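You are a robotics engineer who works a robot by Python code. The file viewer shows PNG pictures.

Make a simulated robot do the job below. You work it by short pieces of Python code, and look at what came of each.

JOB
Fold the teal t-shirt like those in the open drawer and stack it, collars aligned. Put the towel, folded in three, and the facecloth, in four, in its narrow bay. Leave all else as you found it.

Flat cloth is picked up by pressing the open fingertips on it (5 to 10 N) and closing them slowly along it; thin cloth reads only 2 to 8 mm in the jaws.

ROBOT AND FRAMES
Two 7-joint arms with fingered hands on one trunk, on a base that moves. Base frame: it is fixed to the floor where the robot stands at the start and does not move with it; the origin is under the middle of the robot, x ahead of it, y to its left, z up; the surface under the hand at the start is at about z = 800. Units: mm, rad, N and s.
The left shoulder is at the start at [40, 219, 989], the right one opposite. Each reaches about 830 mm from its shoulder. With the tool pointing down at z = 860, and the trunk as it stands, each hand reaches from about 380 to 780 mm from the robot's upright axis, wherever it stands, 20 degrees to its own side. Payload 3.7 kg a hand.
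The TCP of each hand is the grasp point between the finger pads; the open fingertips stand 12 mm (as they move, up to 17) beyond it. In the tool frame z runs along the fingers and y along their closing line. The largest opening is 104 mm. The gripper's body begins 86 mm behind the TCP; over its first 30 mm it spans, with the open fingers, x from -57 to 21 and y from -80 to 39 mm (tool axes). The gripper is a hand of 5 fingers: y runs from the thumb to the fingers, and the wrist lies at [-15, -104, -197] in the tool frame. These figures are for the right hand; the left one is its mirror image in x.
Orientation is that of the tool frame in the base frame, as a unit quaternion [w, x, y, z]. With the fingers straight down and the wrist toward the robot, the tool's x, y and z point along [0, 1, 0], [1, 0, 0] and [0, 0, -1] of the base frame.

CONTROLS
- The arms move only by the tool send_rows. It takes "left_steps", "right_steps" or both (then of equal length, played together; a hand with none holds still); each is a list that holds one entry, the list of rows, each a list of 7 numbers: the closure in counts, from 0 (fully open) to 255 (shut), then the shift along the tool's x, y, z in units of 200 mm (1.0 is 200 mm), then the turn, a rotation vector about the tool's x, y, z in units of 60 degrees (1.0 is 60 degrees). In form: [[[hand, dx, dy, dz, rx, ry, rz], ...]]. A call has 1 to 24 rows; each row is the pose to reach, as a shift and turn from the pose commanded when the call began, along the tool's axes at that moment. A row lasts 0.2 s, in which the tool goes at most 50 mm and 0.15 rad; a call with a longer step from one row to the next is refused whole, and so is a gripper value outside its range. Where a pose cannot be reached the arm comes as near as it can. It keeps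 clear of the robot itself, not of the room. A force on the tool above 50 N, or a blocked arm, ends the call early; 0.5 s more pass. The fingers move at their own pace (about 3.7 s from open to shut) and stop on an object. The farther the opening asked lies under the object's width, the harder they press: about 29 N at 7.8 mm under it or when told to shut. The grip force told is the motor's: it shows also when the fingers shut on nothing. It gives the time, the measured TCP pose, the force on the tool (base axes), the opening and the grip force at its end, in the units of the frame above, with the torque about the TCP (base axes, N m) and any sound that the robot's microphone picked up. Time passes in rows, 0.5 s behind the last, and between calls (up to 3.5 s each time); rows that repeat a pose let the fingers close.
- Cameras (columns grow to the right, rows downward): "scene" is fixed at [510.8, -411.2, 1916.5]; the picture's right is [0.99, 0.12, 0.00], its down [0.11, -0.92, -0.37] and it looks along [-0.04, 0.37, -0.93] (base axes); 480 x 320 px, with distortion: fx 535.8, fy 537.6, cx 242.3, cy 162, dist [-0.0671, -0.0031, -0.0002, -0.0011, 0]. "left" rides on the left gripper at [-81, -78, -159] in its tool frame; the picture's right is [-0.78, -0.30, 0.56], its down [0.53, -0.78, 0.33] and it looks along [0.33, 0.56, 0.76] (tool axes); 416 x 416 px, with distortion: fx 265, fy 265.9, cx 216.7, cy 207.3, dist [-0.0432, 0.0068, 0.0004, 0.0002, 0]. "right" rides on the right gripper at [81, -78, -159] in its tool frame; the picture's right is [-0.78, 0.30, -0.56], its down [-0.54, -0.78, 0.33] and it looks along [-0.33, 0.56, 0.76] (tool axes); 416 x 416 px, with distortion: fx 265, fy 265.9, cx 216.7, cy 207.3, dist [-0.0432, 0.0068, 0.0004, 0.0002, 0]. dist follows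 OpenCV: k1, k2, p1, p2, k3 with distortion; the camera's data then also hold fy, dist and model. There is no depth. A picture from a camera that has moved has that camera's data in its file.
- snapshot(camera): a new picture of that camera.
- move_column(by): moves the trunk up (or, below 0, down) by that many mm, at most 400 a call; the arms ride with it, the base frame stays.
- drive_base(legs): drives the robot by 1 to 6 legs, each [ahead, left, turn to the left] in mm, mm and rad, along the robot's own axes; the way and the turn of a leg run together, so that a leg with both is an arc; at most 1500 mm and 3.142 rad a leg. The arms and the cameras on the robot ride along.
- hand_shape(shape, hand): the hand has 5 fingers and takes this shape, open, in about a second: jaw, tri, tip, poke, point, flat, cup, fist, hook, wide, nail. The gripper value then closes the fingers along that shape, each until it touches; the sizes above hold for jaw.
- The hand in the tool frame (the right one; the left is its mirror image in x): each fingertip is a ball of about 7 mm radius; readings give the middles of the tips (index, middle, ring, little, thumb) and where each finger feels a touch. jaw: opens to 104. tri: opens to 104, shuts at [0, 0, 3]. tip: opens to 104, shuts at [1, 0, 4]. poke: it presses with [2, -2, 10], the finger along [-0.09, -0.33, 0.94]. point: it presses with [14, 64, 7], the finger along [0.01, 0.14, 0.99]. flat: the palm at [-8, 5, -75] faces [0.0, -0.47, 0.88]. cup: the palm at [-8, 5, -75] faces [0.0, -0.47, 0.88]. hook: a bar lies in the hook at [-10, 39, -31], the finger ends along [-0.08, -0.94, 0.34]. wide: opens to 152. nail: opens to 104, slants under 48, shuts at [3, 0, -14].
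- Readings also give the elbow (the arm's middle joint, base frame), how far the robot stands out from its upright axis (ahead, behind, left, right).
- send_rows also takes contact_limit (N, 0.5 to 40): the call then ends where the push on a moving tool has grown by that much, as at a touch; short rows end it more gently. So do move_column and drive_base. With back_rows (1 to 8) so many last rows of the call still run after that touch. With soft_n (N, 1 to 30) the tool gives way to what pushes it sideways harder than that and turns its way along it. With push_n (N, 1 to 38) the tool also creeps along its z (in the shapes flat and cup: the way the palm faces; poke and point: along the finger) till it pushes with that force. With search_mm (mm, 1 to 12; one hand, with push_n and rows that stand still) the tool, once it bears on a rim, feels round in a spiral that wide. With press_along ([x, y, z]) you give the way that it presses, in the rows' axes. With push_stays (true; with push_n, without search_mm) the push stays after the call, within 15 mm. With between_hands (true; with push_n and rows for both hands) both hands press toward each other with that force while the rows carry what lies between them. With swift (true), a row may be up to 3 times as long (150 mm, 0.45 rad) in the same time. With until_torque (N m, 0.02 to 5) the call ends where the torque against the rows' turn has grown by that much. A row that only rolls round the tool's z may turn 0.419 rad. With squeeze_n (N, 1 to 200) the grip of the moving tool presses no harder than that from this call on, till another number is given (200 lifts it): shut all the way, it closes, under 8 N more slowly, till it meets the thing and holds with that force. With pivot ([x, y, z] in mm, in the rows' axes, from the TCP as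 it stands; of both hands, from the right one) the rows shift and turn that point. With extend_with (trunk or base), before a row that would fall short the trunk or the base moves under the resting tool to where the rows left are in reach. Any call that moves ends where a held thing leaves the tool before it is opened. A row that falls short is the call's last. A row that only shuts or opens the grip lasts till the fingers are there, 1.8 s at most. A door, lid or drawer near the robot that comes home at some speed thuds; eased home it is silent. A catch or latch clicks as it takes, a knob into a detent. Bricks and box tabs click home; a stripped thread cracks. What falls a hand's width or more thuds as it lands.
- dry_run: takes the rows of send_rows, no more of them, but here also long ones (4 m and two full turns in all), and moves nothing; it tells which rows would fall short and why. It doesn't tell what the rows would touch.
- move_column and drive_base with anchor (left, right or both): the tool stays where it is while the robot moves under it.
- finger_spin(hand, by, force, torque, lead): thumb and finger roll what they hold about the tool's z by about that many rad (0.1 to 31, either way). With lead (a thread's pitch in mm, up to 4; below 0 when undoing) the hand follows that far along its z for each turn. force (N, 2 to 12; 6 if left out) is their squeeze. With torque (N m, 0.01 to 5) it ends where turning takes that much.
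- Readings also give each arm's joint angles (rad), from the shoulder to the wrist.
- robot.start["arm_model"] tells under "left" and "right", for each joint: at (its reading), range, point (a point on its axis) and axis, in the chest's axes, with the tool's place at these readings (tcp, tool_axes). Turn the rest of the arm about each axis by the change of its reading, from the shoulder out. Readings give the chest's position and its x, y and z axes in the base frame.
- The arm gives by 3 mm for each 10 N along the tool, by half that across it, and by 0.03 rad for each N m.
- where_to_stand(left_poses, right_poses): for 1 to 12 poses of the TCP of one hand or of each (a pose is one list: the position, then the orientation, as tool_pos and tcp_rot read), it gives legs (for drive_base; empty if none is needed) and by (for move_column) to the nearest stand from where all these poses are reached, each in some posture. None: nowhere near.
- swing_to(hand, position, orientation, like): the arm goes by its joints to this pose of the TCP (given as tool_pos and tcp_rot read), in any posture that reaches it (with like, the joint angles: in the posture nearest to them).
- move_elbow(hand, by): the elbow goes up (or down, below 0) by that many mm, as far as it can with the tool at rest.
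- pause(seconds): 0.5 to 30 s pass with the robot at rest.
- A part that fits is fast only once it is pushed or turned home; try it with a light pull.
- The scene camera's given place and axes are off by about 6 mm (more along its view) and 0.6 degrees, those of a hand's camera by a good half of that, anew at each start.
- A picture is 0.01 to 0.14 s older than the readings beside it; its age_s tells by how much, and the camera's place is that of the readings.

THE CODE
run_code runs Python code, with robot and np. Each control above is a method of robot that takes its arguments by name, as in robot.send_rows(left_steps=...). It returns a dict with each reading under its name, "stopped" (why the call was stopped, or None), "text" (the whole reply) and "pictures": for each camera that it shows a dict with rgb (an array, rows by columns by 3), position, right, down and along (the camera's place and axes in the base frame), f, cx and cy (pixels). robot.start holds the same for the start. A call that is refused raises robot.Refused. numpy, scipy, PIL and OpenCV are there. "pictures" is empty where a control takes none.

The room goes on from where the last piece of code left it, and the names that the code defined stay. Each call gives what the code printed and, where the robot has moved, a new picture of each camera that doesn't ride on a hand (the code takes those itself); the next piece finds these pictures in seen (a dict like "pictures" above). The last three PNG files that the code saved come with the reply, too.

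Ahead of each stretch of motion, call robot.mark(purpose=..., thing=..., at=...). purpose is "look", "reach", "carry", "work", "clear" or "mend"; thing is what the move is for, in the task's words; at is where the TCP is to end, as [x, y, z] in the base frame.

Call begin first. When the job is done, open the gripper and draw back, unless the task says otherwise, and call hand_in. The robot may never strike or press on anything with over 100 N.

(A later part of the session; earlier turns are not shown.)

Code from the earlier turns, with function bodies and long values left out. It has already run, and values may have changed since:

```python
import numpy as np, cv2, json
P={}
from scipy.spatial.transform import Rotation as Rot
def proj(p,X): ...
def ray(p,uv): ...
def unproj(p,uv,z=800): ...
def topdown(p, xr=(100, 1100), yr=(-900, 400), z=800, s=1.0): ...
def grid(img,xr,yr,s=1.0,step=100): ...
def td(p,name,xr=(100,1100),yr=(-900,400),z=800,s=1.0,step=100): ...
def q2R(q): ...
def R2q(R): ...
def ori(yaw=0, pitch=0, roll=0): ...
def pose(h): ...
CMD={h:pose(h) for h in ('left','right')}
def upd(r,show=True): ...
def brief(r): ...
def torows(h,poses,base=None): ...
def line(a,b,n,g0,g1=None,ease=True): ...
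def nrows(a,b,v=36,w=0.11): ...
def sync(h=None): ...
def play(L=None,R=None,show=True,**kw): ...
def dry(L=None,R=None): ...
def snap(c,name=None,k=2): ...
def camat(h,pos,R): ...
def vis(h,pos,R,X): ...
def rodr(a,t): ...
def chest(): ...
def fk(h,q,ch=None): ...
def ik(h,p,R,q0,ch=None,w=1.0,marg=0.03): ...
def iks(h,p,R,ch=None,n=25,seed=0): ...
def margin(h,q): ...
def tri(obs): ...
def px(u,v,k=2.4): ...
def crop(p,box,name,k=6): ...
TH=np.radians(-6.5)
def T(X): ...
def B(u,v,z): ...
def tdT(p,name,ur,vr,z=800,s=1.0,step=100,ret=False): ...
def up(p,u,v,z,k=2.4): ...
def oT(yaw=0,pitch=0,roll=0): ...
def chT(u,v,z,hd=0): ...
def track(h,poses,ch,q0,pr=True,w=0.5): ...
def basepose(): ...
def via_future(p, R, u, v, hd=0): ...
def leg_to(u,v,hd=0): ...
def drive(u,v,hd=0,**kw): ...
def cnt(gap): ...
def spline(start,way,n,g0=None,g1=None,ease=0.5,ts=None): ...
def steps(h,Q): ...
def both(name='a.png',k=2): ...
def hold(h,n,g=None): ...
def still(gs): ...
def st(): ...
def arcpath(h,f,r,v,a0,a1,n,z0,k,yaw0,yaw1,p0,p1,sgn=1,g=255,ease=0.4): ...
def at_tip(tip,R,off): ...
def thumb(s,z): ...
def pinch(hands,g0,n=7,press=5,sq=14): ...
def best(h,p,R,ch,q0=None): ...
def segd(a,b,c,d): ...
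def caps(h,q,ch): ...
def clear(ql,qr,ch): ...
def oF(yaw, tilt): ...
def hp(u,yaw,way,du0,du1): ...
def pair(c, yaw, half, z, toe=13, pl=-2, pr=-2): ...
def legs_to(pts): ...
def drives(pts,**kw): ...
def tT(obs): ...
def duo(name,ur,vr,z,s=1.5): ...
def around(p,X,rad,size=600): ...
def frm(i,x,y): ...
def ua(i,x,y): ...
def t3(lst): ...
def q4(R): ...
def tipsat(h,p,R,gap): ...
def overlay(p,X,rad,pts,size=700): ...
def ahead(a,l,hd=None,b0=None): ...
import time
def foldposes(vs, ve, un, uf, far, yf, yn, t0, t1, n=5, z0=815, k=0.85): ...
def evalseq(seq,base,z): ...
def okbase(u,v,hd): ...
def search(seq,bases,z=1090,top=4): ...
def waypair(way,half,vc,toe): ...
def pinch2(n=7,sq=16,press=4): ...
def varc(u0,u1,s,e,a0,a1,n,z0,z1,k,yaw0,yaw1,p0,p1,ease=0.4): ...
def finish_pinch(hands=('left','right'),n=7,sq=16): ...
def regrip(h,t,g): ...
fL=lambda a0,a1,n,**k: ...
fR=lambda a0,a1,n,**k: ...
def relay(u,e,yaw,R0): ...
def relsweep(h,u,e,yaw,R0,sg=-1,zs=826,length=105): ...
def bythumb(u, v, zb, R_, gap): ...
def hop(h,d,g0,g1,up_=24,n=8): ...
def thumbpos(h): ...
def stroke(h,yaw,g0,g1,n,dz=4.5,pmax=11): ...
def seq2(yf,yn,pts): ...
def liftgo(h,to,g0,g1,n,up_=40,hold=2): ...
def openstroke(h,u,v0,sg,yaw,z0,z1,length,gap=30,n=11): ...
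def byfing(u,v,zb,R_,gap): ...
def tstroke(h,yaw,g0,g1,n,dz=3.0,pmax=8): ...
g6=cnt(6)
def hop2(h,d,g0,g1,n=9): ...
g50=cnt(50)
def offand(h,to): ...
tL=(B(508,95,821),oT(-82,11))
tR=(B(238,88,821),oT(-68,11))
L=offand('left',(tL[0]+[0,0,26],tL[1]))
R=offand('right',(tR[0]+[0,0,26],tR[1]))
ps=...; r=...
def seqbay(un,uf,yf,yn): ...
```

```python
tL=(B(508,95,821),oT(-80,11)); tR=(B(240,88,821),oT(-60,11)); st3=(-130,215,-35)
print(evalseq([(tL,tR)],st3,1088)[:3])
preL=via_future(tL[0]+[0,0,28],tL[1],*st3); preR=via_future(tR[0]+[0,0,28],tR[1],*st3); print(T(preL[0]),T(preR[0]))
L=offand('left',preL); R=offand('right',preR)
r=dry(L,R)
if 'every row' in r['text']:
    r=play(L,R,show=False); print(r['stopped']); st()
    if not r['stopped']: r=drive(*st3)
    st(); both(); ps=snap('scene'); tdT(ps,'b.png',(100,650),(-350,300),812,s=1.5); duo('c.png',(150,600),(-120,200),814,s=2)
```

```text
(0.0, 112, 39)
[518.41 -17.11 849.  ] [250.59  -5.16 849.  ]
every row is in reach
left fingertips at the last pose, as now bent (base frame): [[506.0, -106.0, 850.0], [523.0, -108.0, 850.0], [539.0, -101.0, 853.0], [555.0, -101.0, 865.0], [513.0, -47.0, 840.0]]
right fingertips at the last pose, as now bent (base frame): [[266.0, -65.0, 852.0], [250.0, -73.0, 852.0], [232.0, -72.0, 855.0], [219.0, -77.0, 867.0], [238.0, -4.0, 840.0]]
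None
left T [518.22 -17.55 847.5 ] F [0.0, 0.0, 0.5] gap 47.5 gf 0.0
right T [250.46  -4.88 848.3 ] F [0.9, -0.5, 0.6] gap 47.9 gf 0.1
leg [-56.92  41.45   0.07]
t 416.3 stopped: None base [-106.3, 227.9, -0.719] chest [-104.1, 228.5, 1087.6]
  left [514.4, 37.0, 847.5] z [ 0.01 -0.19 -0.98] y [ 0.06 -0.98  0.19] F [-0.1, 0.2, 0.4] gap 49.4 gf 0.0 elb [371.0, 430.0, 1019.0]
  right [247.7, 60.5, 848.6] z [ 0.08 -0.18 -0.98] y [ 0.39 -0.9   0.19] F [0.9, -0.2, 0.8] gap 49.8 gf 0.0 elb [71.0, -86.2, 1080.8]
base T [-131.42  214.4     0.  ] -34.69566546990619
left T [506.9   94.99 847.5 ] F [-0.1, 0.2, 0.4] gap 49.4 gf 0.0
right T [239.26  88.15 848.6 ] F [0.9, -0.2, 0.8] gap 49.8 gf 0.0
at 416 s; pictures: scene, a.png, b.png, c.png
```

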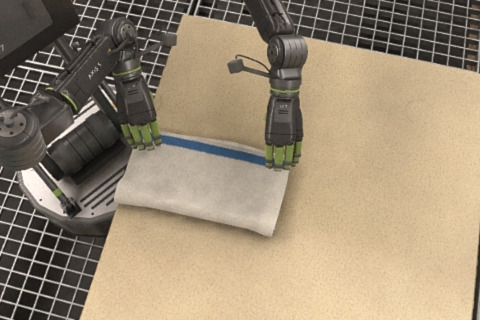

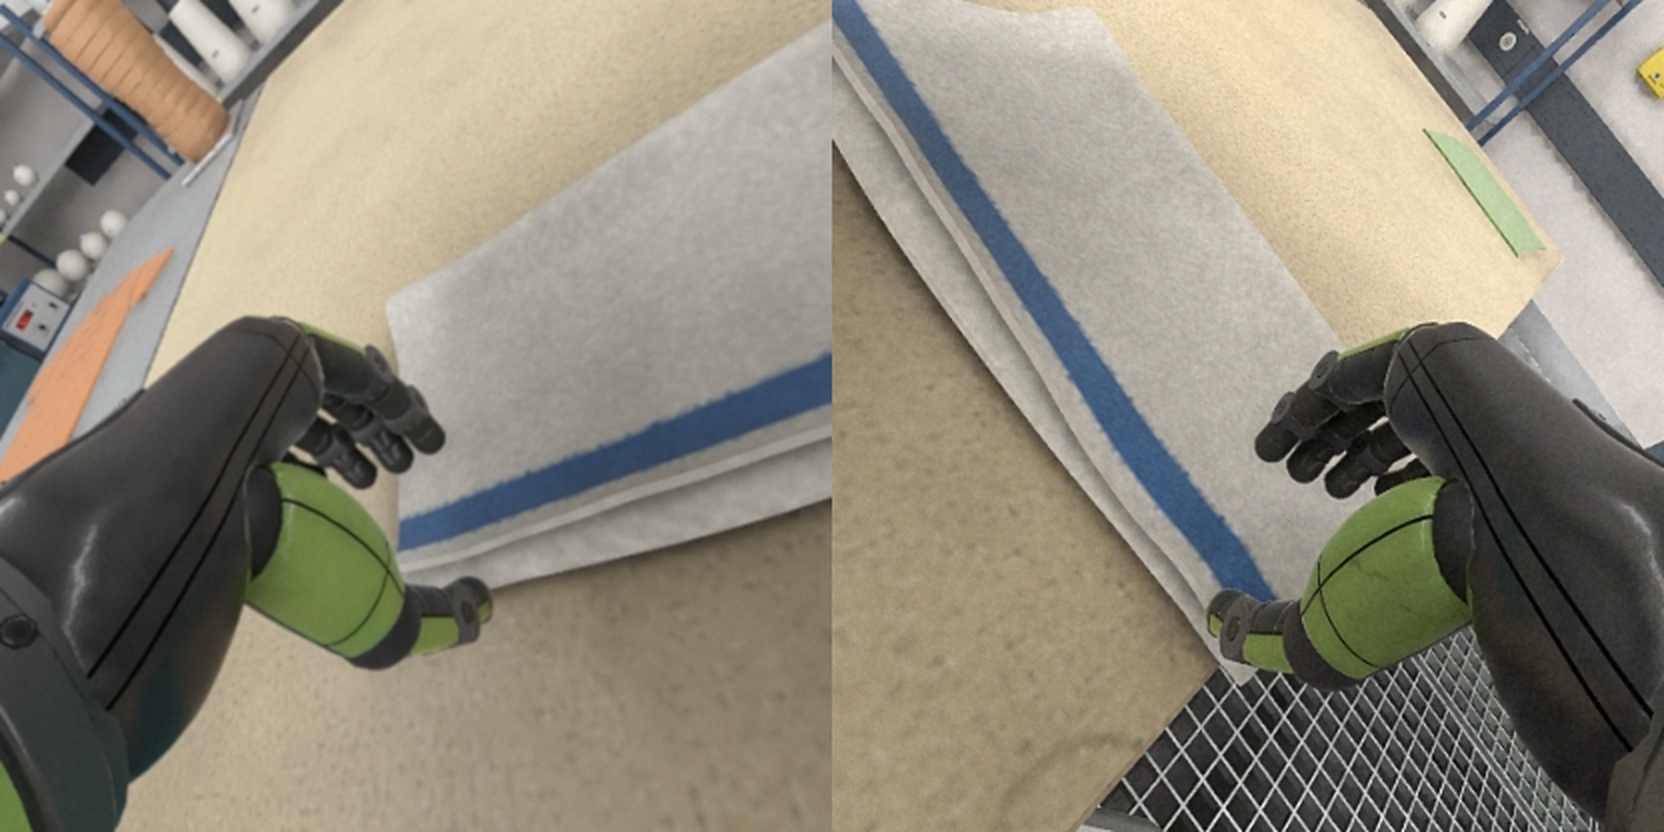

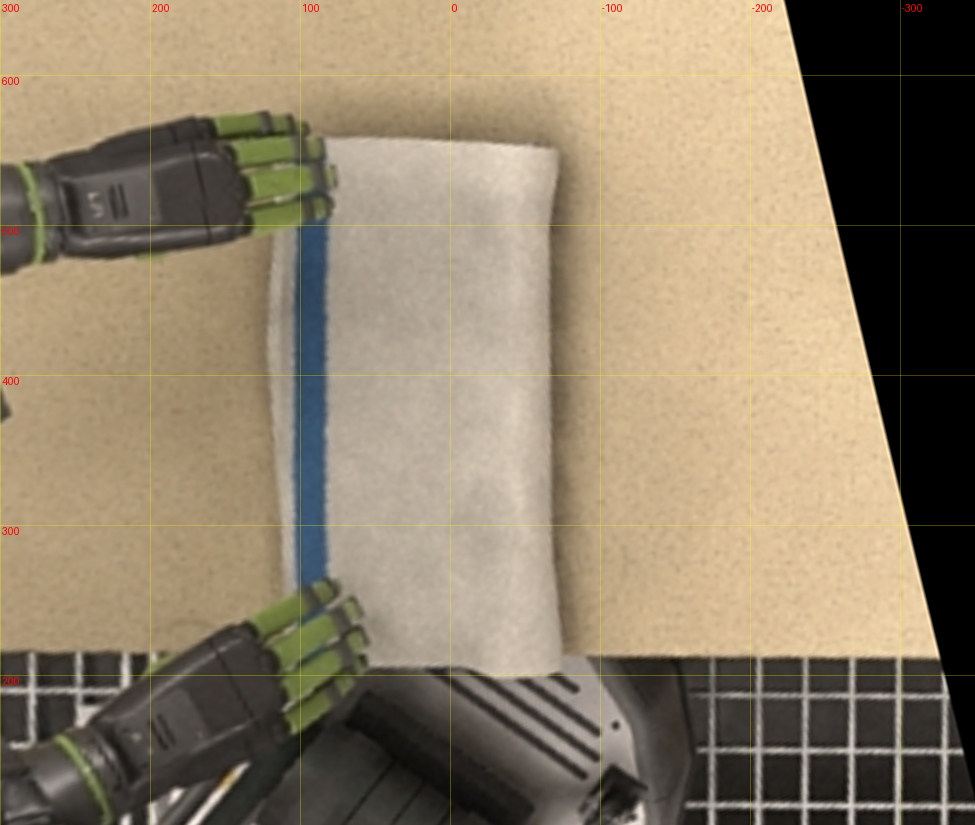

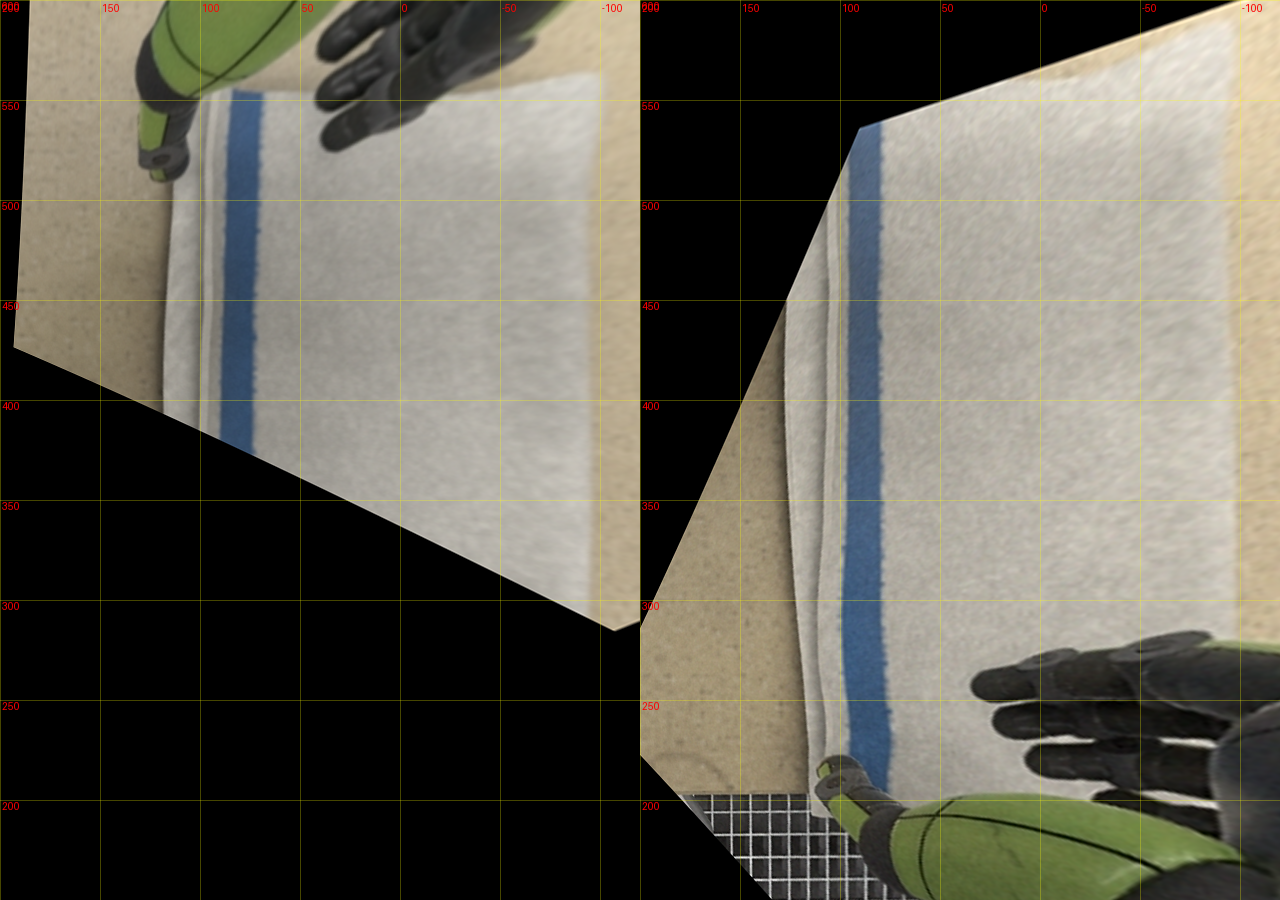

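```python
tL=(B(512,92,822),oT(-80,11)); tR=(B(242,98,822),oT(-60,11))
L=line(CMD['left'],tL,3,g50); R=line(CMD['right'],tR,3,g50)
r=dry(L,R)
if 'every row' in r['text']:
    r=play(L,R,show=False); st()
    if not r['stopped']: r=pinch(('left','right'),g50,n=7,press=5,sq=18)
both(); ps=snap('scene'); tdT(ps,'b.png',(100,650),(-350,300),812,s=1.5)
```

```text
every row is in reach
left fingertips at the last pose, as now bent (base frame): [[515.0, 1.0, 825.0], [532.0, 2.0, 825.0], [548.0, 3.0, 829.0], [563.0, 4.0, 841.0], [517.0, 65.0, 813.0]]
right fingertips at the last pose, as now bent (base frame): [[269.0, 43.0, 824.0], [254.0, 36.0, 824.0], [239.0, 30.0, 828.0], [224.0, 23.0, 840.0], [238.0, 99.0, 813.0]]
left T [512.1   91.76 822.2 ] F [0.2, 0.0, 0.5] gap 49.4 gf 0.1
right T [242.12  97.54 821.8 ] F [0.5, -0.5, 0.7] gap 49.8 gf 0.1
stopped None
left T [512.43  87.97 816.3 ] F [-0.6, -1.2, 7.1] gap 15.1 gf 17.8
right T [243.74  95.61 816.1 ] F [2.8, -1.8, 8.0] gap 14.2 gf 18.2
[[-7.1, 15.7, 3.4], [11.4, 13.7, 3.1], [26.7, 10.1, 1.0], [42.2, 12.9, -11.8], [0.3, -5.7, 0.3]]
[[6.3, 14.5, 4.3], [-11.4, 14.3, 2.9], [-28.1, 13.4, 0.7], [-43.1, 13.3, -11.9], [1.6, -1.8, -0.7]]
at 424 s; pictures: scene, a.png, b.png
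```

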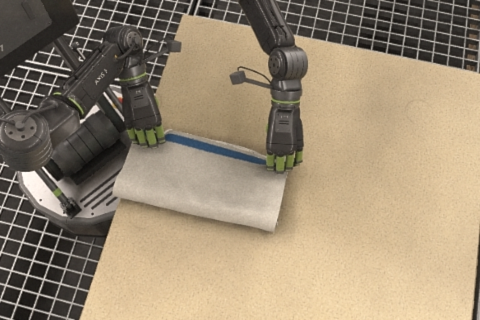

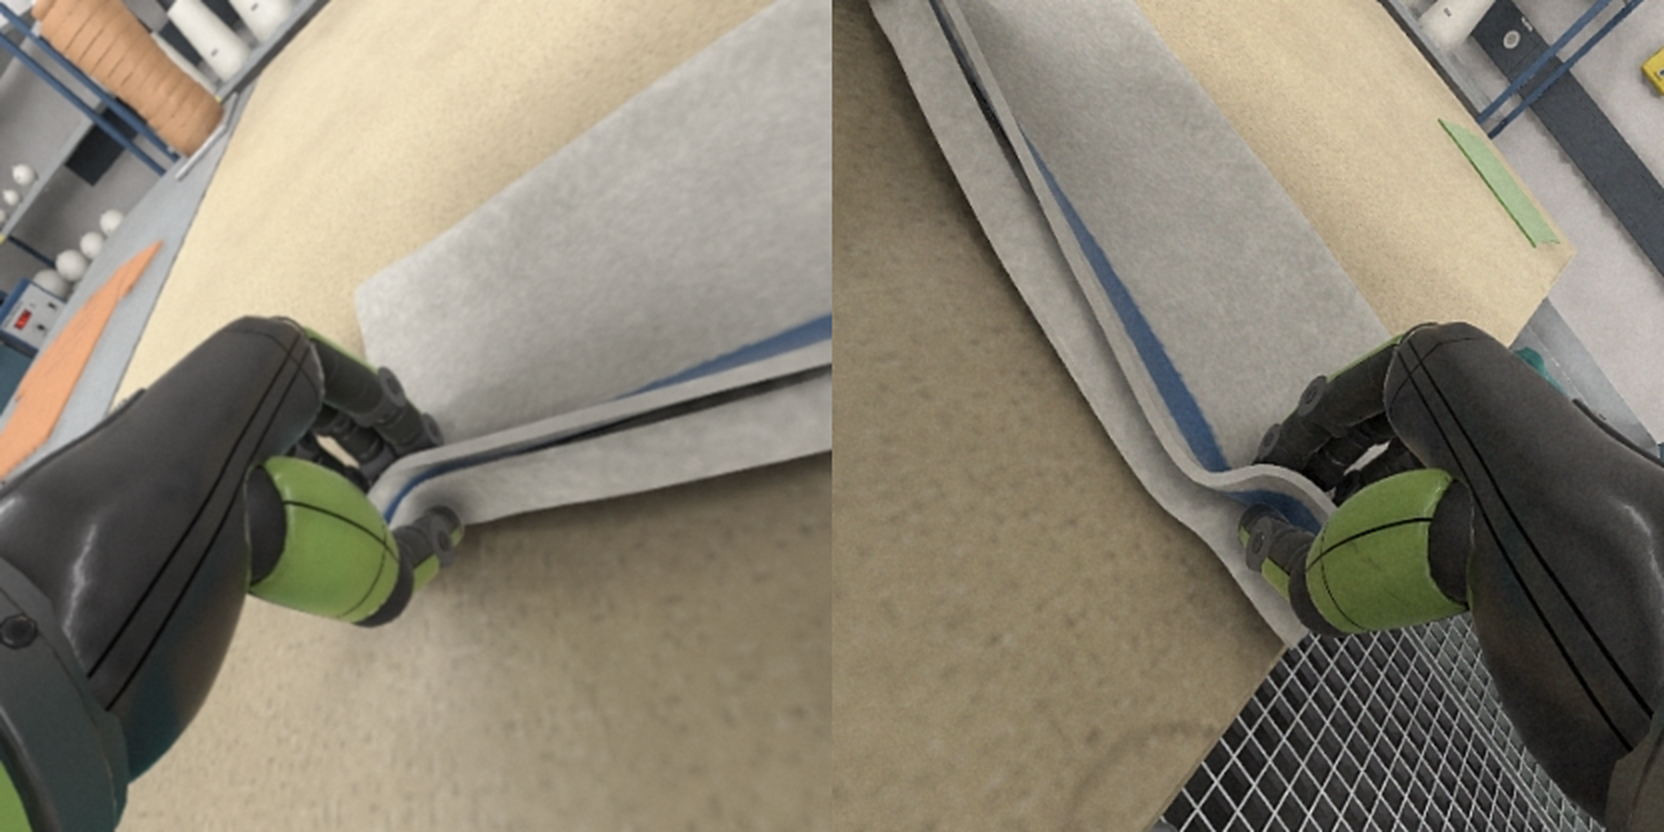

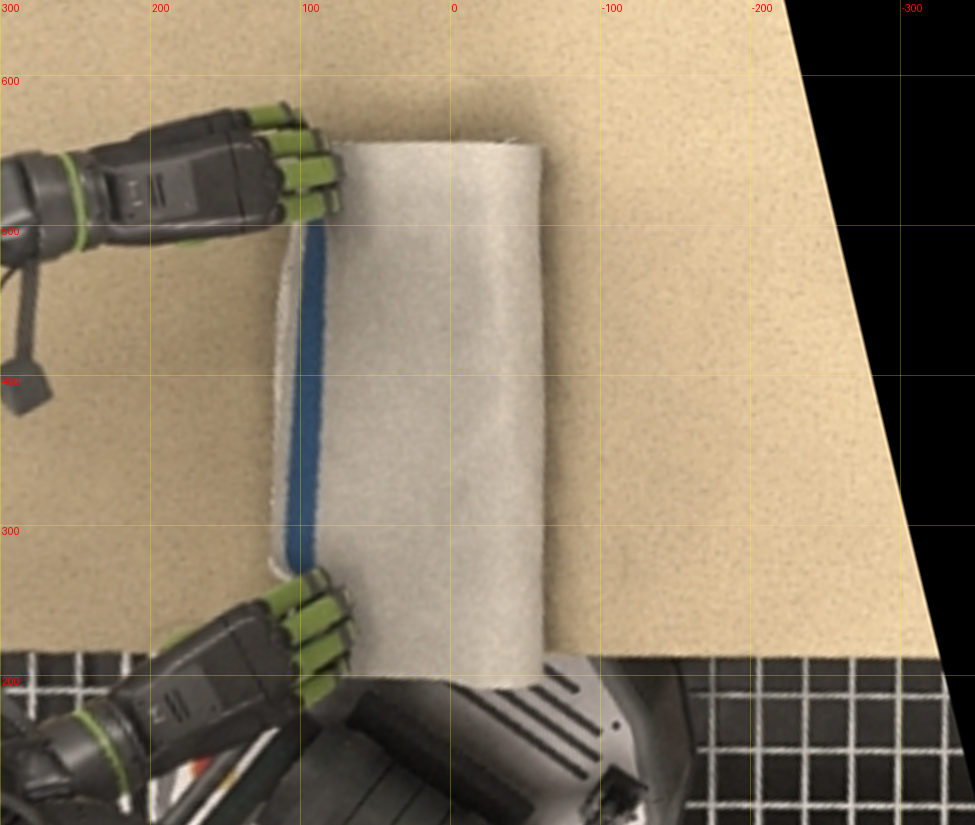

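```python
robot.mark(purpose='carry',thing='folded towel to the narrow bay',at=[float(x) for x in B(75,-1005,640)])
def liftway(u0,u1,v0,yaw): return [(B(u0,v0-10,865),oT(yaw,11)),(B((u0+u1)/2,v0-75,945),oT(yaw+2,8)),(B(u1,-75,1010),oT(yaw+3,5))]
L=spline(CMD['left'],liftway(513,522,90,-80),13,255); R=spline(CMD['right'],liftway(242,250,96,-60),13,255)
print(steps('left',L),steps('right',R)); r=dry(L,R)
if 'every row' in r['text']:
    r=play(L,R,show=False); print(r['stopped']); st()
    both(); ps=snap('scene','b.png',3)
```

```text
(np.float64(27.1), 0.016) (np.float64(27.4), 0.016)
every row is in reach
left fingertips at the last pose, as now bent (base frame): [[505.0, -149.0, 1004.0], [523.0, -145.0, 1005.0], [538.0, -139.0, 1007.0], [553.0, -138.0, 1020.0], [510.0, -126.0, 1006.0]]
right fingertips at the last pose, as now bent (base frame): [[253.0, -114.0, 1007.0], [237.0, -120.0, 1008.0], [221.0, -127.0, 1010.0], [207.0, -133.0, 1023.0], [241.0, -100.0, 1011.0]]
None
left T [ 522.23  -73.96 1006.9 ] F [-0.7, 0.2, -0.2] gap 13.3 gf 18.1
right T [ 250.48  -74.83 1009.6 ] F [1.6, -0.9, 0.4] gap 10.7 gf 18.4
at 429 s; pictures: scene, a.png, b.png
```

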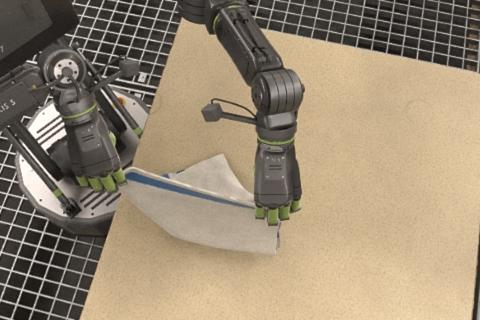

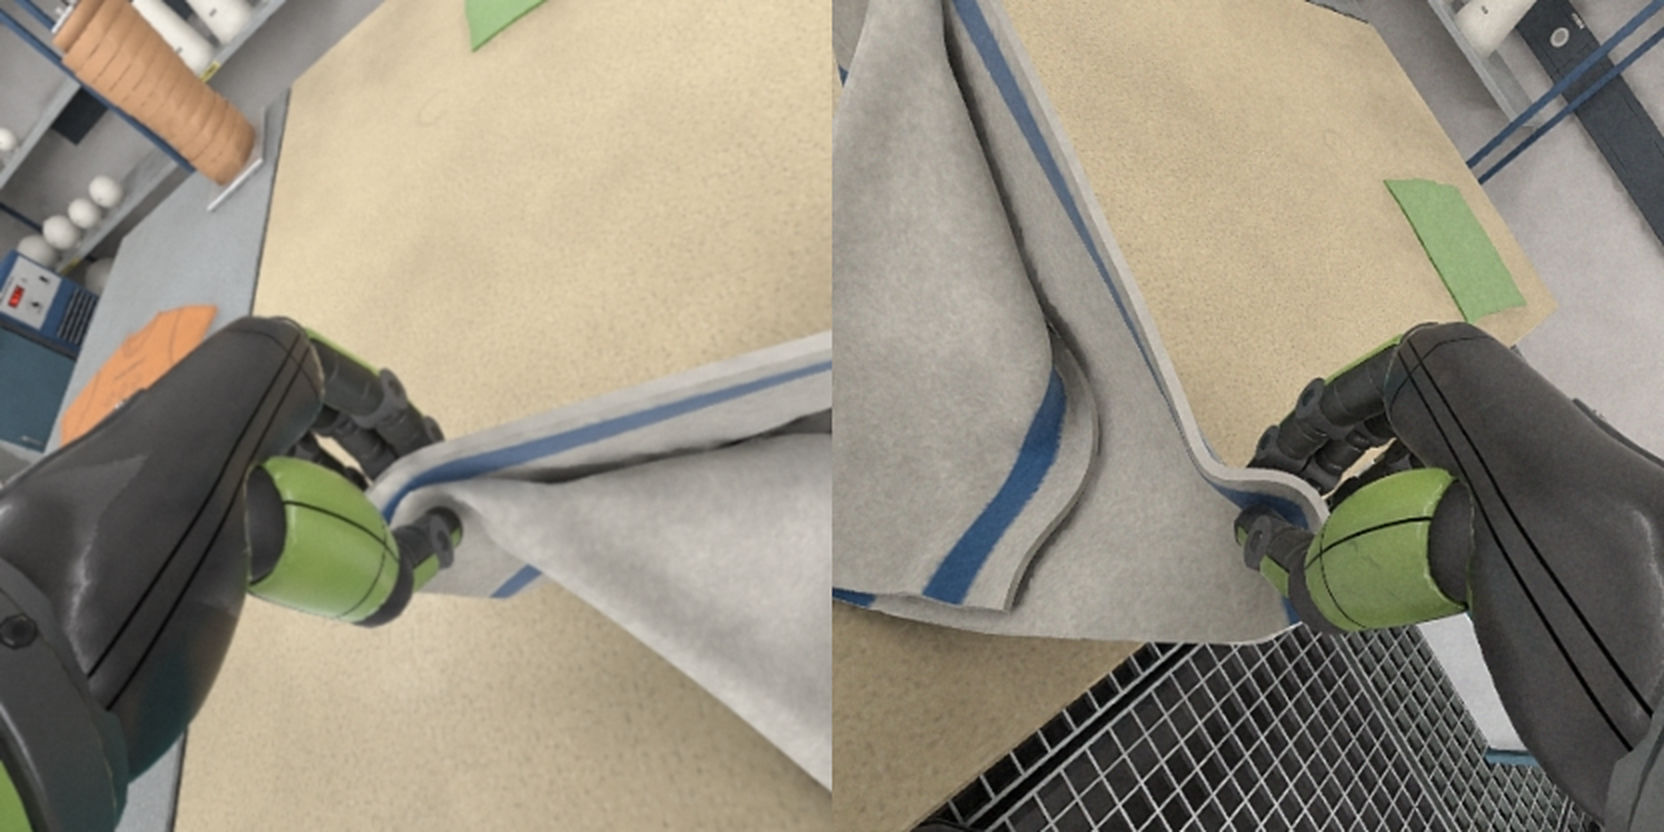

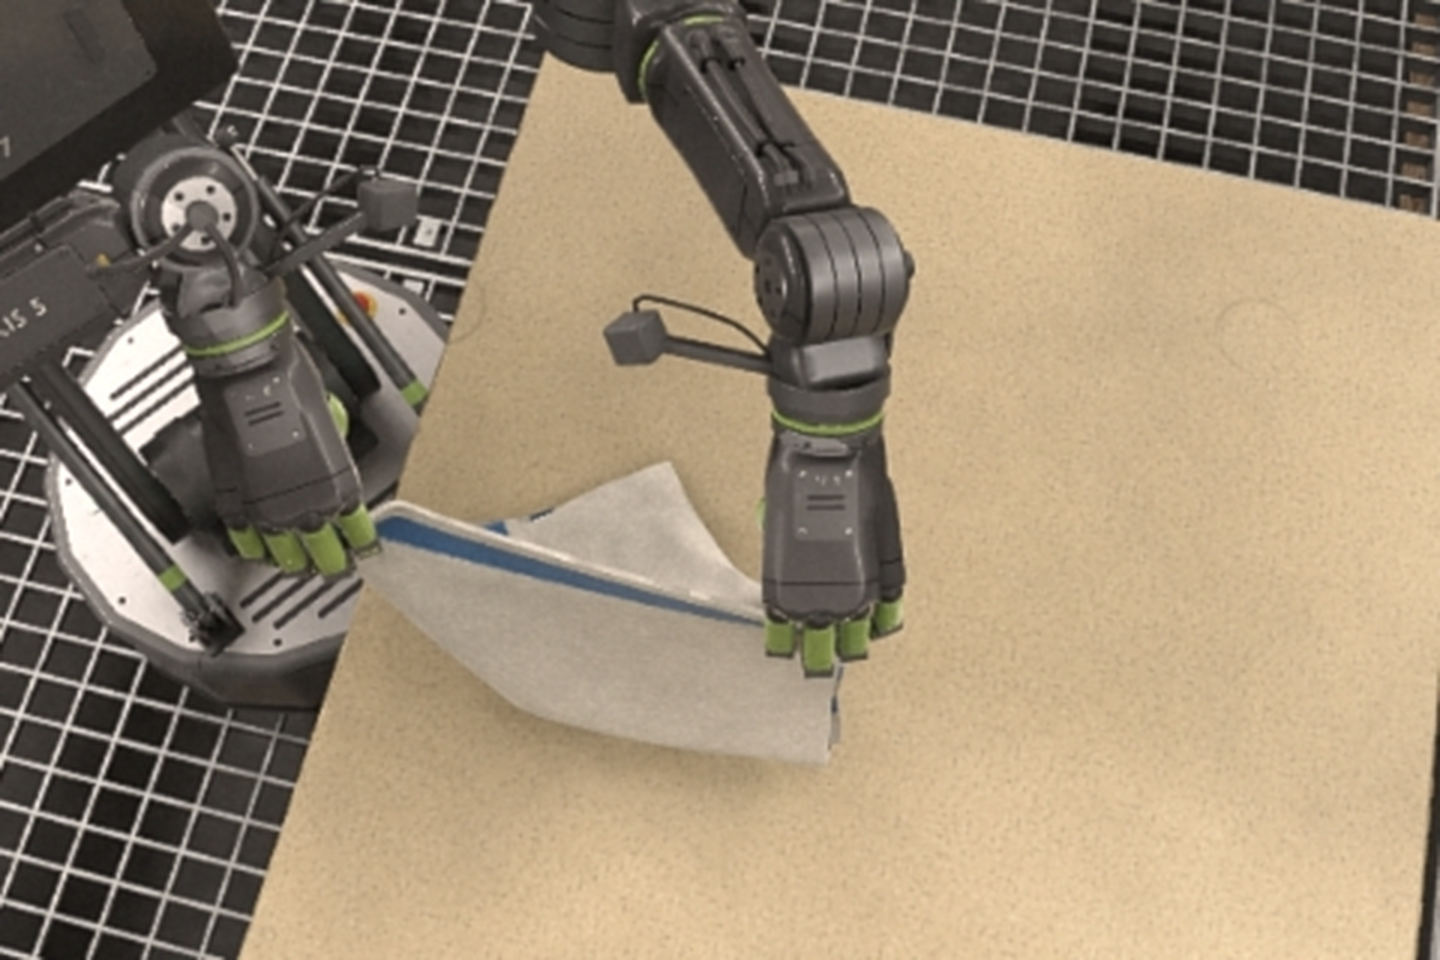

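```python
crop(ps,(110,140,300,270),'b.png',8)
for z in (808,825,845):
    print(z,'K',np.round(up(ps,668,463,z,3)),'N',np.round(up(ps,525,710,z,3)),'F',np.round(up(ps,828,762,z,3)),'midstripe',np.round(up(ps,545,513,z,3)),'J?',np.round(up(ps,500,522,z,3)))
    print('   R: J',np.round(up(P['right'],178,610,z,2)),'str',np.round(up(P['right'],112,600,z,2)),'mid',np.round(up(P['right'],20,600,z,2)),'bulge',np.round(up(P['right'],265,430,z,2)),'L: far bottom',np.round(up(P['left'],500,597,z,2)))
crop(P['right'],(0,0,270,330),'c.png',4)
```

```text
808 K [405.  89. 808.] N [ 352. -117.  808.] F [ 568. -104.  808.] midstripe [327.  29. 808.] J? [296.  15. 808.]
   R: J [266. -36. 808.] str [290.  -9. 808.] mid [313.  27. 808.] bulge [ 346. -143.  808.] L: far bottom [607. -88. 808.]
825 K [408.  82. 825.] N [ 356. -120.  825.] F [ 568. -108.  825.] midstripe [330.  24. 825.] J? [300.   9. 825.]
   R: J [266. -32. 825.] str [289.  -6. 825.] mid [311.  28. 825.] bulge [ 342. -134.  825.] L: far bottom [598. -84. 825.]
845 K [410.  74. 845.] N [ 359. -124.  845.] F [ 568. -112.  845.] midstripe [334.  17. 845.] J? [305.   3. 845.]
   R: J [266. -27. 845.] str [288.  -3. 845.] mid [308.  29. 845.] bulge [ 338. -124.  845.] L: far bottom [587. -79. 845.]
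at 429 s; pictures: b.png, c.png
```

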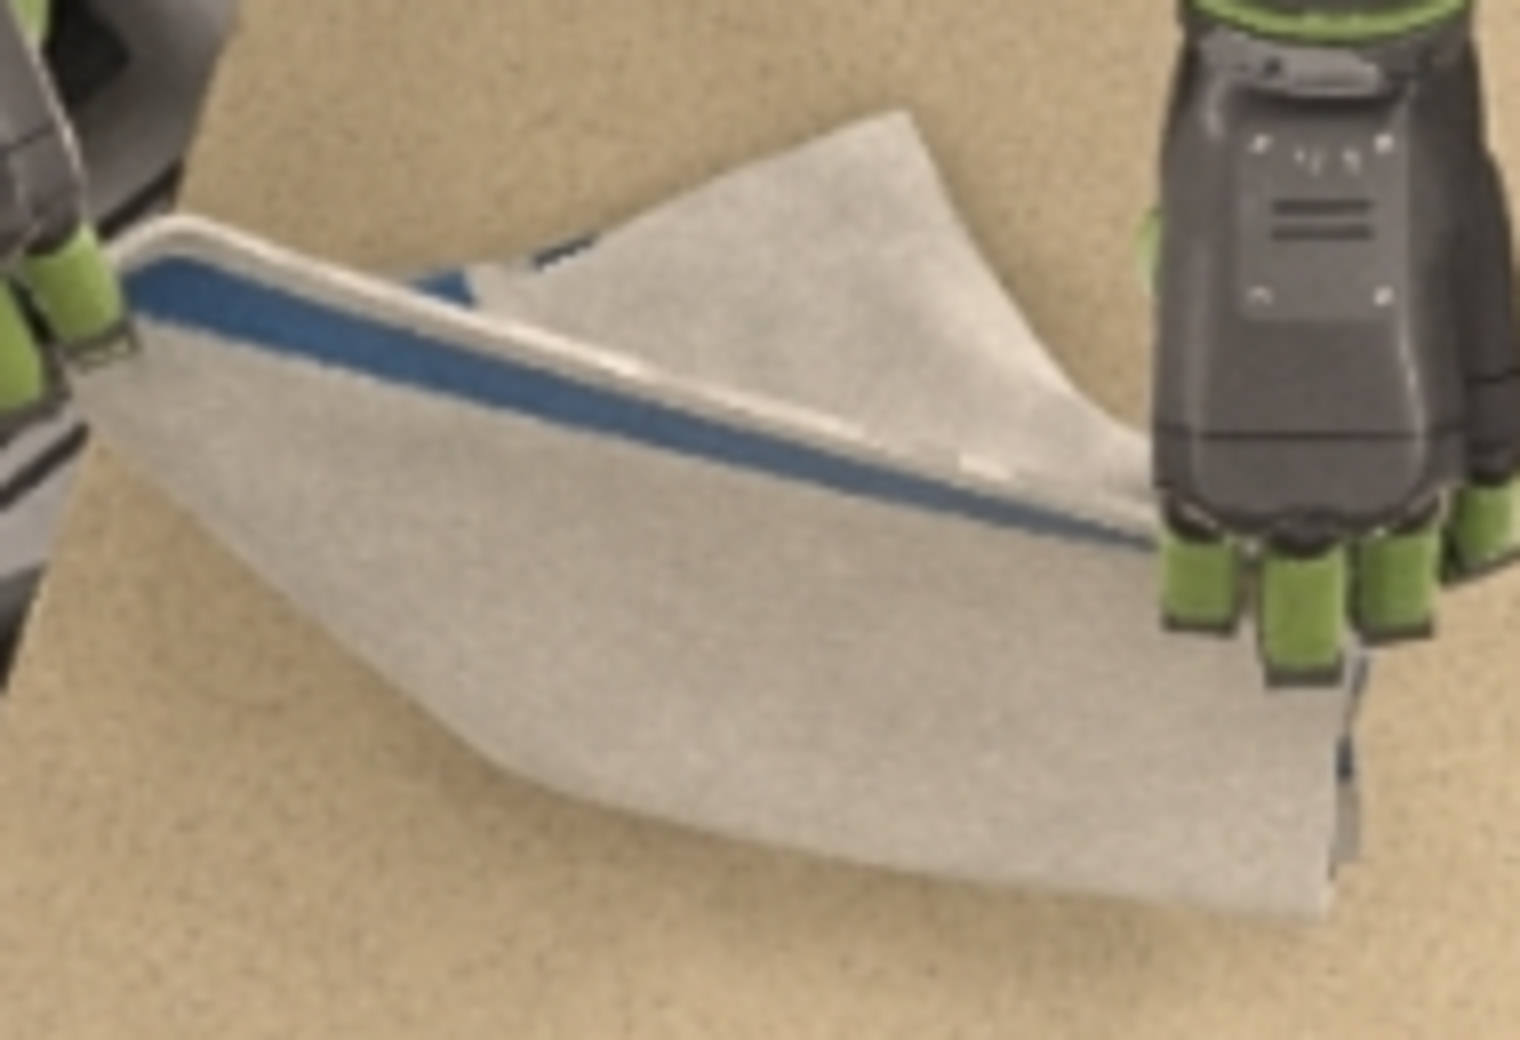

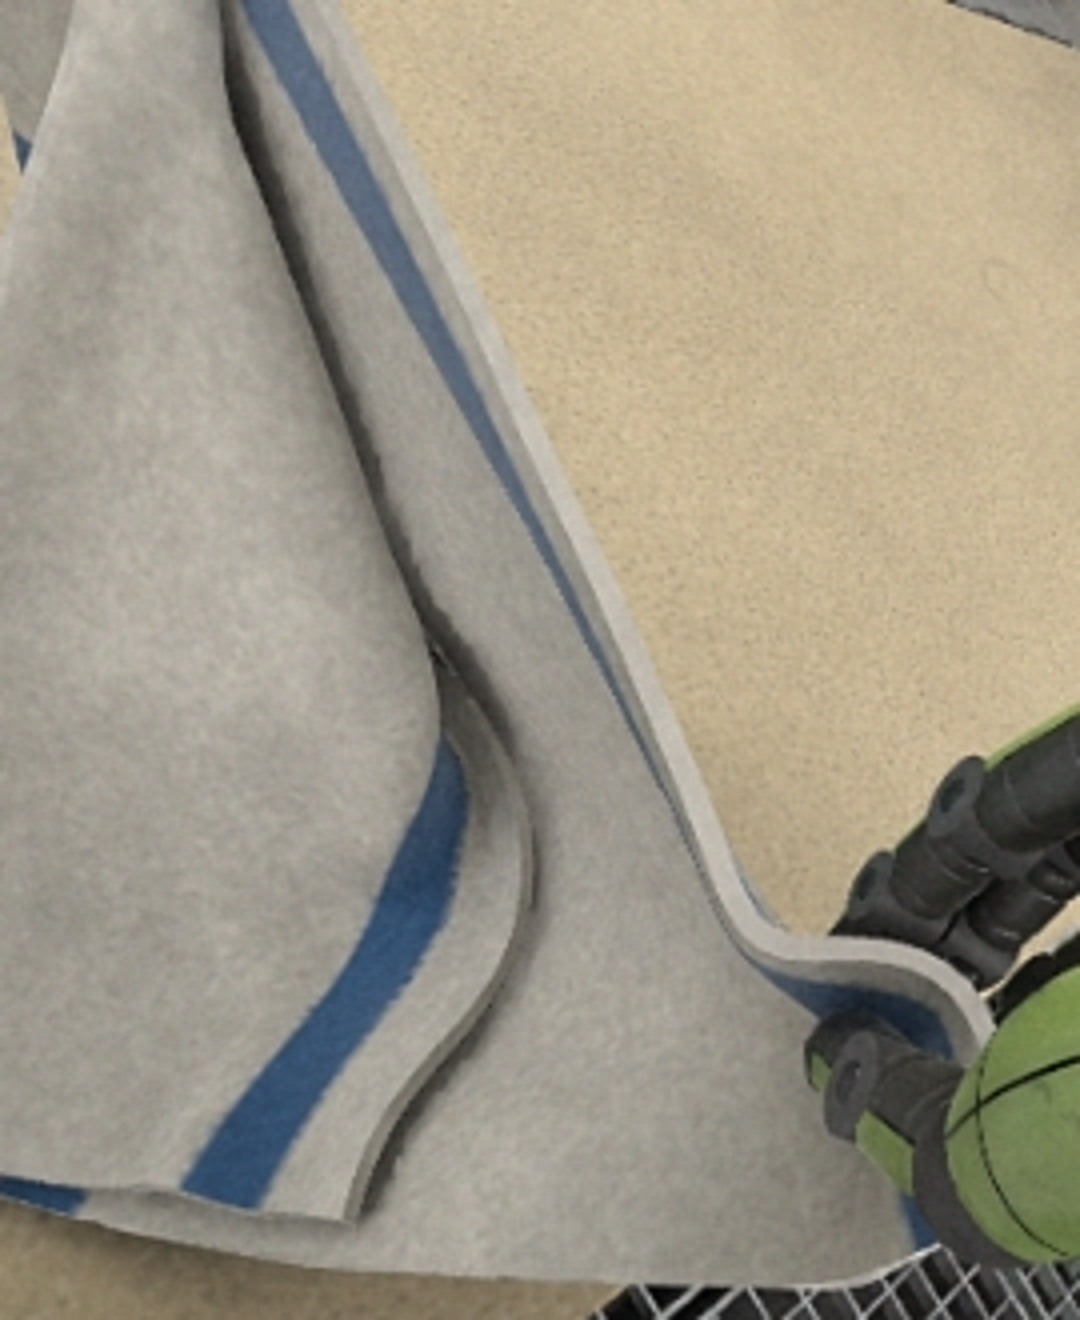

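```python
K=np.array([397.,82]); ax=np.array([np.cos(np.radians(-51)),np.sin(np.radians(-51))]); inn=np.array([ax[1],-ax[0]])
print(inn, K+45*ax+22*inn)
for Lp in [(555,-135,895),(545,-125,915)]:
  for yl in (-85,-100):
    for yr in (-65,-45):
        q=[((B(*Lp),oT(yl,8)),(B(408,33,828),oT(yr,8))),((B(*Lp),oT(yl,8)),(B(397,28,820),oT(yr+5,2)))]
        print(Lp,yl,yr,[(b_,evalseq(q,b_,1088)[:3]) for b_ in [(-131,214,-35),(-90,160,-35),(-70,120,-30)]])
```

```text
[-0.78 -0.63] [408.22  33.18]
(555, -135, 895) -85 -65 [((-131, 214, -35), (27.5, -13, 125)), ((-90, 160, -35), (27.6, -8, 123)), ((-70, 120, -30), (21.8, -11, 122))]
(555, -135, 895) -85 -45 [((-131, 214, -35), (27.5, -4, 125)), ((-90, 160, -35), (0.0, -4, 119)), ((-70, 120, -30), (0.0, -8, 120))]
(555, -135, 895) -100 -65 [((-131, 214, -35), (47.9, -9, 125)), ((-90, 160, -35), (27.6, -13, 123)), ((-70, 120, -30), (21.8, -24, 122))]
(555, -135, 895) -100 -45 [((-131, 214, -35), (47.9, 0, 125)), ((-90, 160, -35), (4.6, -8, 119)), ((-70, 120, -30), (0.0, -14, 120))]
(545, -125, 915) -85 -65 [((-131, 214, -35), (22.7, 1, 125)), ((-90, 160, -35), (27.6, 2, 123)), ((-70, 120, -30), (21.8, -2, 122))]
(545, -125, 915) -85 -45 [((-131, 214, -35), (17.6, 8, 125)), ((-90, 160, -35), (0.0, 3, 119)), ((-70, 120, -30), (0.0, -2, 120))]
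(545, -125, 915) -100 -65 [((-131, 214, -35), (38.2, 4, 125)), ((-90, 160, -35), (27.6, -6, 123)), ((-70, 120, -30), (21.8, -7, 122))]
(545, -125, 915) -100 -45 [((-131, 214, -35), (38.2, 11, 125)), ((-90, 160, -35), (0.0, -1, 119)), ((-70, 120, -30), (0.0, -4, 120))]
at 429 s; pictures: none, as the robot has not moved
```

```python
res=[]; t=time.time()
for Lp in [(555,-135,895),(590,-100,900),(570,-100,950),(610,-70,900)]:
  for yl,pl_ in ((-85,0),(-65,0),(-75,-20)):
    for yr in (-50,-25,0):
      for b_ in [(-90,170,-38),(-70,110,-30),(-50,60,-20)]:
        q=[((B(*Lp),oT(yl,pl_)),(B(400,30,820),oT(yr,2)))]
        e,cl,bd,_=evalseq(q,b_,1088); res.append((e+max(0,45-cl)+max(0,25-bd),Lp,yl,pl_,yr,b_,e,cl,bd))
res.sort(key=lambda x:(x[0],-x[7]))
for x in res[:22]: print(x[1:])
print(time.time()-t)
```

```text
((570, -100, 950), -65, 0, 0, (-90, 170, -38), 0.0, 86, 137)
((610, -70, 900), -65, 0, 0, (-90, 170, -38), 0.0, 84, 137)
((570, -100, 950), -65, 0, 0, (-70, 110, -30), 0.0, 80, 138)
((610, -70, 900), -65, 0, 0, (-70, 110, -30), 0.0, 78, 138)
((590, -100, 900), -65, 0, 0, (-90, 170, -38), 0.0, 70, 137)
((570, -100, 950), -85, 0, 0, (-90, 170, -38), 0.0, 70, 137)
((570, -100, 950), -65, 0, 0, (-50, 60, -20), 0.0, 68, 129)
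((590, -100, 900), -65, 0, 0, (-70, 110, -30), 0.0, 66, 138)
((610, -70, 900), -85, 0, 0, (-90, 170, -38), 0.0, 63, 137)
((610, -70, 900), -65, 0, 0, (-50, 60, -20), 0.0, 63, 129)
((570, -100, 950), -85, 0, 0, (-70, 110, -30), 0.0, 62, 138)
((555, -135, 895), -65, 0, 0, (-90, 170, -38), 0.0, 55, 137)
((610, -70, 900), -85, 0, 0, (-70, 110, -30), 0.0, 55, 138)
((570, -100, 950), -65, 0, -25, (-90, 170, -38), 0.0, 54, 128)
((555, -135, 895), -65, 0, 0, (-70, 110, -30), 0.0, 53, 138)
((590, -100, 900), -65, 0, 0, (-50, 60, -20), 0.0, 53, 129)
((590, -100, 900), -85, 0, 0, (-90, 170, -38), 0.0, 51, 137)
((570, -100, 950), -85, 0, 0, (-50, 60, -20), 0.0, 51, 129)
((570, -100, 950), -65, 0, -25, (-70, 110, -30), 0.0, 49, 129)
((610, -70, 900), -65, 0, -25, (-90, 170, -38), 0.0, 49, 128)
((590, -100, 900), -85, 0, 0, (-70, 110, -30), 0.0, 45, 138)
((610, -70, 900), -65, 0, -25, (-70, 110, -30), 0.0, 45, 129)
9.54472827911377
at 429 s; pictures: none, as the robot has not moved
```

```python
for b_ in [(-60,95,-28),(-50,100,-25),(-45,80,-25),(-55,120,-30)]:
    for Lp,yl in [((665,-20,890),-72),((650,-30,890),-75),((665,-20,890),-60)]:
        q=[((B(*Lp),oT(yl,10)),(B(425,45,830),oT(-58,10))),((B(*Lp),oT(yl,10)),(B(425,45,820),oT(-40,2)))]
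        print(b_,Lp,yl,[evalseq([x],b_,1088)[:3] for x in q])
def ride(p,R_,u,v,hd):
    b,h=basepose(); M=Rot.from_euler('z',np.radians(hd)+TH-h); return B(u,v,0)+M.apply(np.array(p)-b), M*R_
print(T(ride(B(530,-35,945),oT(0),-50,100,-25)[0]),T(ride(B(275,-20,945),oT(0),-50,100,-25)[0]))
```

```text
(-60, 95, -28) (665, -20, 890) -72 [(29.9, 29, 121), (0.0, 23, 116)]
(-60, 95, -28) (650, -30, 890) -75 [(29.9, 25, 121), (0.0, 19, 116)]
(-60, 95, -28) (665, -20, 890) -60 [(29.9, 36, 121), (0.0, 30, 116)]
(-50, 100, -25) (665, -20, 890) -72 [(13.0, 17, 125), (0.0, 26, 123)]
(-50, 100, -25) (650, -30, 890) -75 [(13.0, 12, 125), (0.0, 21, 123)]
(-50, 100, -25) (665, -20, 890) -60 [(13.0, 21, 125), (0.0, 32, 123)]
(-45, 80, -25) (665, -20, 890) -72 [(23.6, 29, 117), (0.0, 30, 118)]
(-45, 80, -25) (650, -30, 890) -75 [(23.6, 27, 117), (0.0, 27, 118)]
(-45, 80, -25) (665, -20, 890) -60 [(23.6, 30, 117), (0.0, 32, 118)]
(-55, 120, -30) (665, -20, 890) -72 [(21.2, 32, 120), (0.0, 34, 120)]
(-55, 120, -30) (650, -30, 890) -75 [(21.2, 27, 120), (0.0, 29, 120)]
(-55, 120, -30) (665, -20, 890) -60 [(21.2, 37, 120), (0.0, 41, 120)]
[644.01 -34.23 945.  ] [390.13 -62.39 945.  ]
at 429 s; pictures: none, as the robot has not moved
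```

```python
robot.mark(purpose='mend',thing='towel: put the flap back on the dropped corner',at=[float(x) for x in B(420,40,830)])
st4=(-60,135,-30)
aL=(B(535,-40,950),oT(-72,6)); aR=(B(280,-20,955),oT(-55,5))
print(T(ride(*aL,*st4)[0]),T(ride(*aR,*st4)[0]))
bL=(B(662,-28,897),oT(-63,8)); bR=(B(412,10,895),oT(-47,4))
print(evalseq([(bL,bR)],st4,1088)[:3],evalseq([(bL,(B(420,42,830),oT(-45,3)))],st4,1088)[:3])
L=line(CMD['left'],aL,5,255); R=line(CMD['right'],aR,5,255)
r=dry(L,R)
if 'every row' in r['text']:
    r=play(L,R,show=False); print(r['stopped'])
    if not r['stopped']: r=drive(*st4)
    if not r['stopped']:
        L=line(CMD['left'],bL,5,255); R=line(CMD['right'],bR,5,255); r=dry(L,R)
        if 'every row' in r['text']: r=play(L,R,show=False); print(r['stopped'])
    st(); both(); ps=snap('scene'); tdT(ps,'b.png',(200,800),(-350,300),810,s=1.6)
```

```text
[625.06 -63.78 950.  ] [369.28 -64.72 955.  ]
(0.0, 39, 140) (0.0, 29, 123)
every row is in reach
left fingertips at the last pose, as now bent (base frame): [[523.0, -115.0, 948.0], [541.0, -112.0, 949.0], [555.0, -103.0, 951.0], [571.0, -101.0, 963.0], [526.0, -94.0, 949.0]]
right fingertips at the last pose, as now bent (base frame): [[288.0, -61.0, 952.0], [273.0, -67.0, 953.0], [255.0, -72.0, 956.0], [243.0, -81.0, 968.0], [277.0, -47.0, 955.0]]
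None
leg [102.8  -28.66   0.08]
t 432.1 stopped: None base [-51.2, 141.7, -0.64] chest [-42.9, 139.6, 1087.5]
  left [612.4, -132.6, 949.7] z [ 0.03 -0.1  -0.99] y [ 0.28 -0.96  0.1 ] F [0.0, 0.1, 0.0] gap 7.5 gf 18.1 elb [428.0, 229.0, 1077.1]
  right [358.0, -104.9, 955.2] z [ 0.05 -0.07 -1.  ] y [ 0.55 -0.83  0.08] F [0.4, -0.1, 0.8] gap 7.2 gf 18.3 elb [97.0, -240.9, 1183.9]
base T [-66.91 134.99   0.  ] -30.169298888372683
every row is in reach
left fingertips at the last pose, as now bent (base frame): [[653.0, -118.0, 894.0], [669.0, -112.0, 895.0], [683.0, -100.0, 898.0], [697.0, -94.0, 911.0], [653.0, -97.0, 895.0]]
right fingertips at the last pose, as now bent (base frame): [[425.0, -46.0, 891.0], [409.0, -53.0, 892.0], [392.0, -59.0, 895.0], [381.0, -69.0, 908.0], [412.0, -34.0, 895.0]]
None
left T [661.83 -28.96 897.5 ] F [0.0, 0.1, 0.2] gap 7.0 gf 18.1
right T [411.71  10.07 895.  ] F [0.7, -0.6, 0.6] gap 7.0 gf 17.9
at 435 s; pictures: scene, a.png, b.png
```

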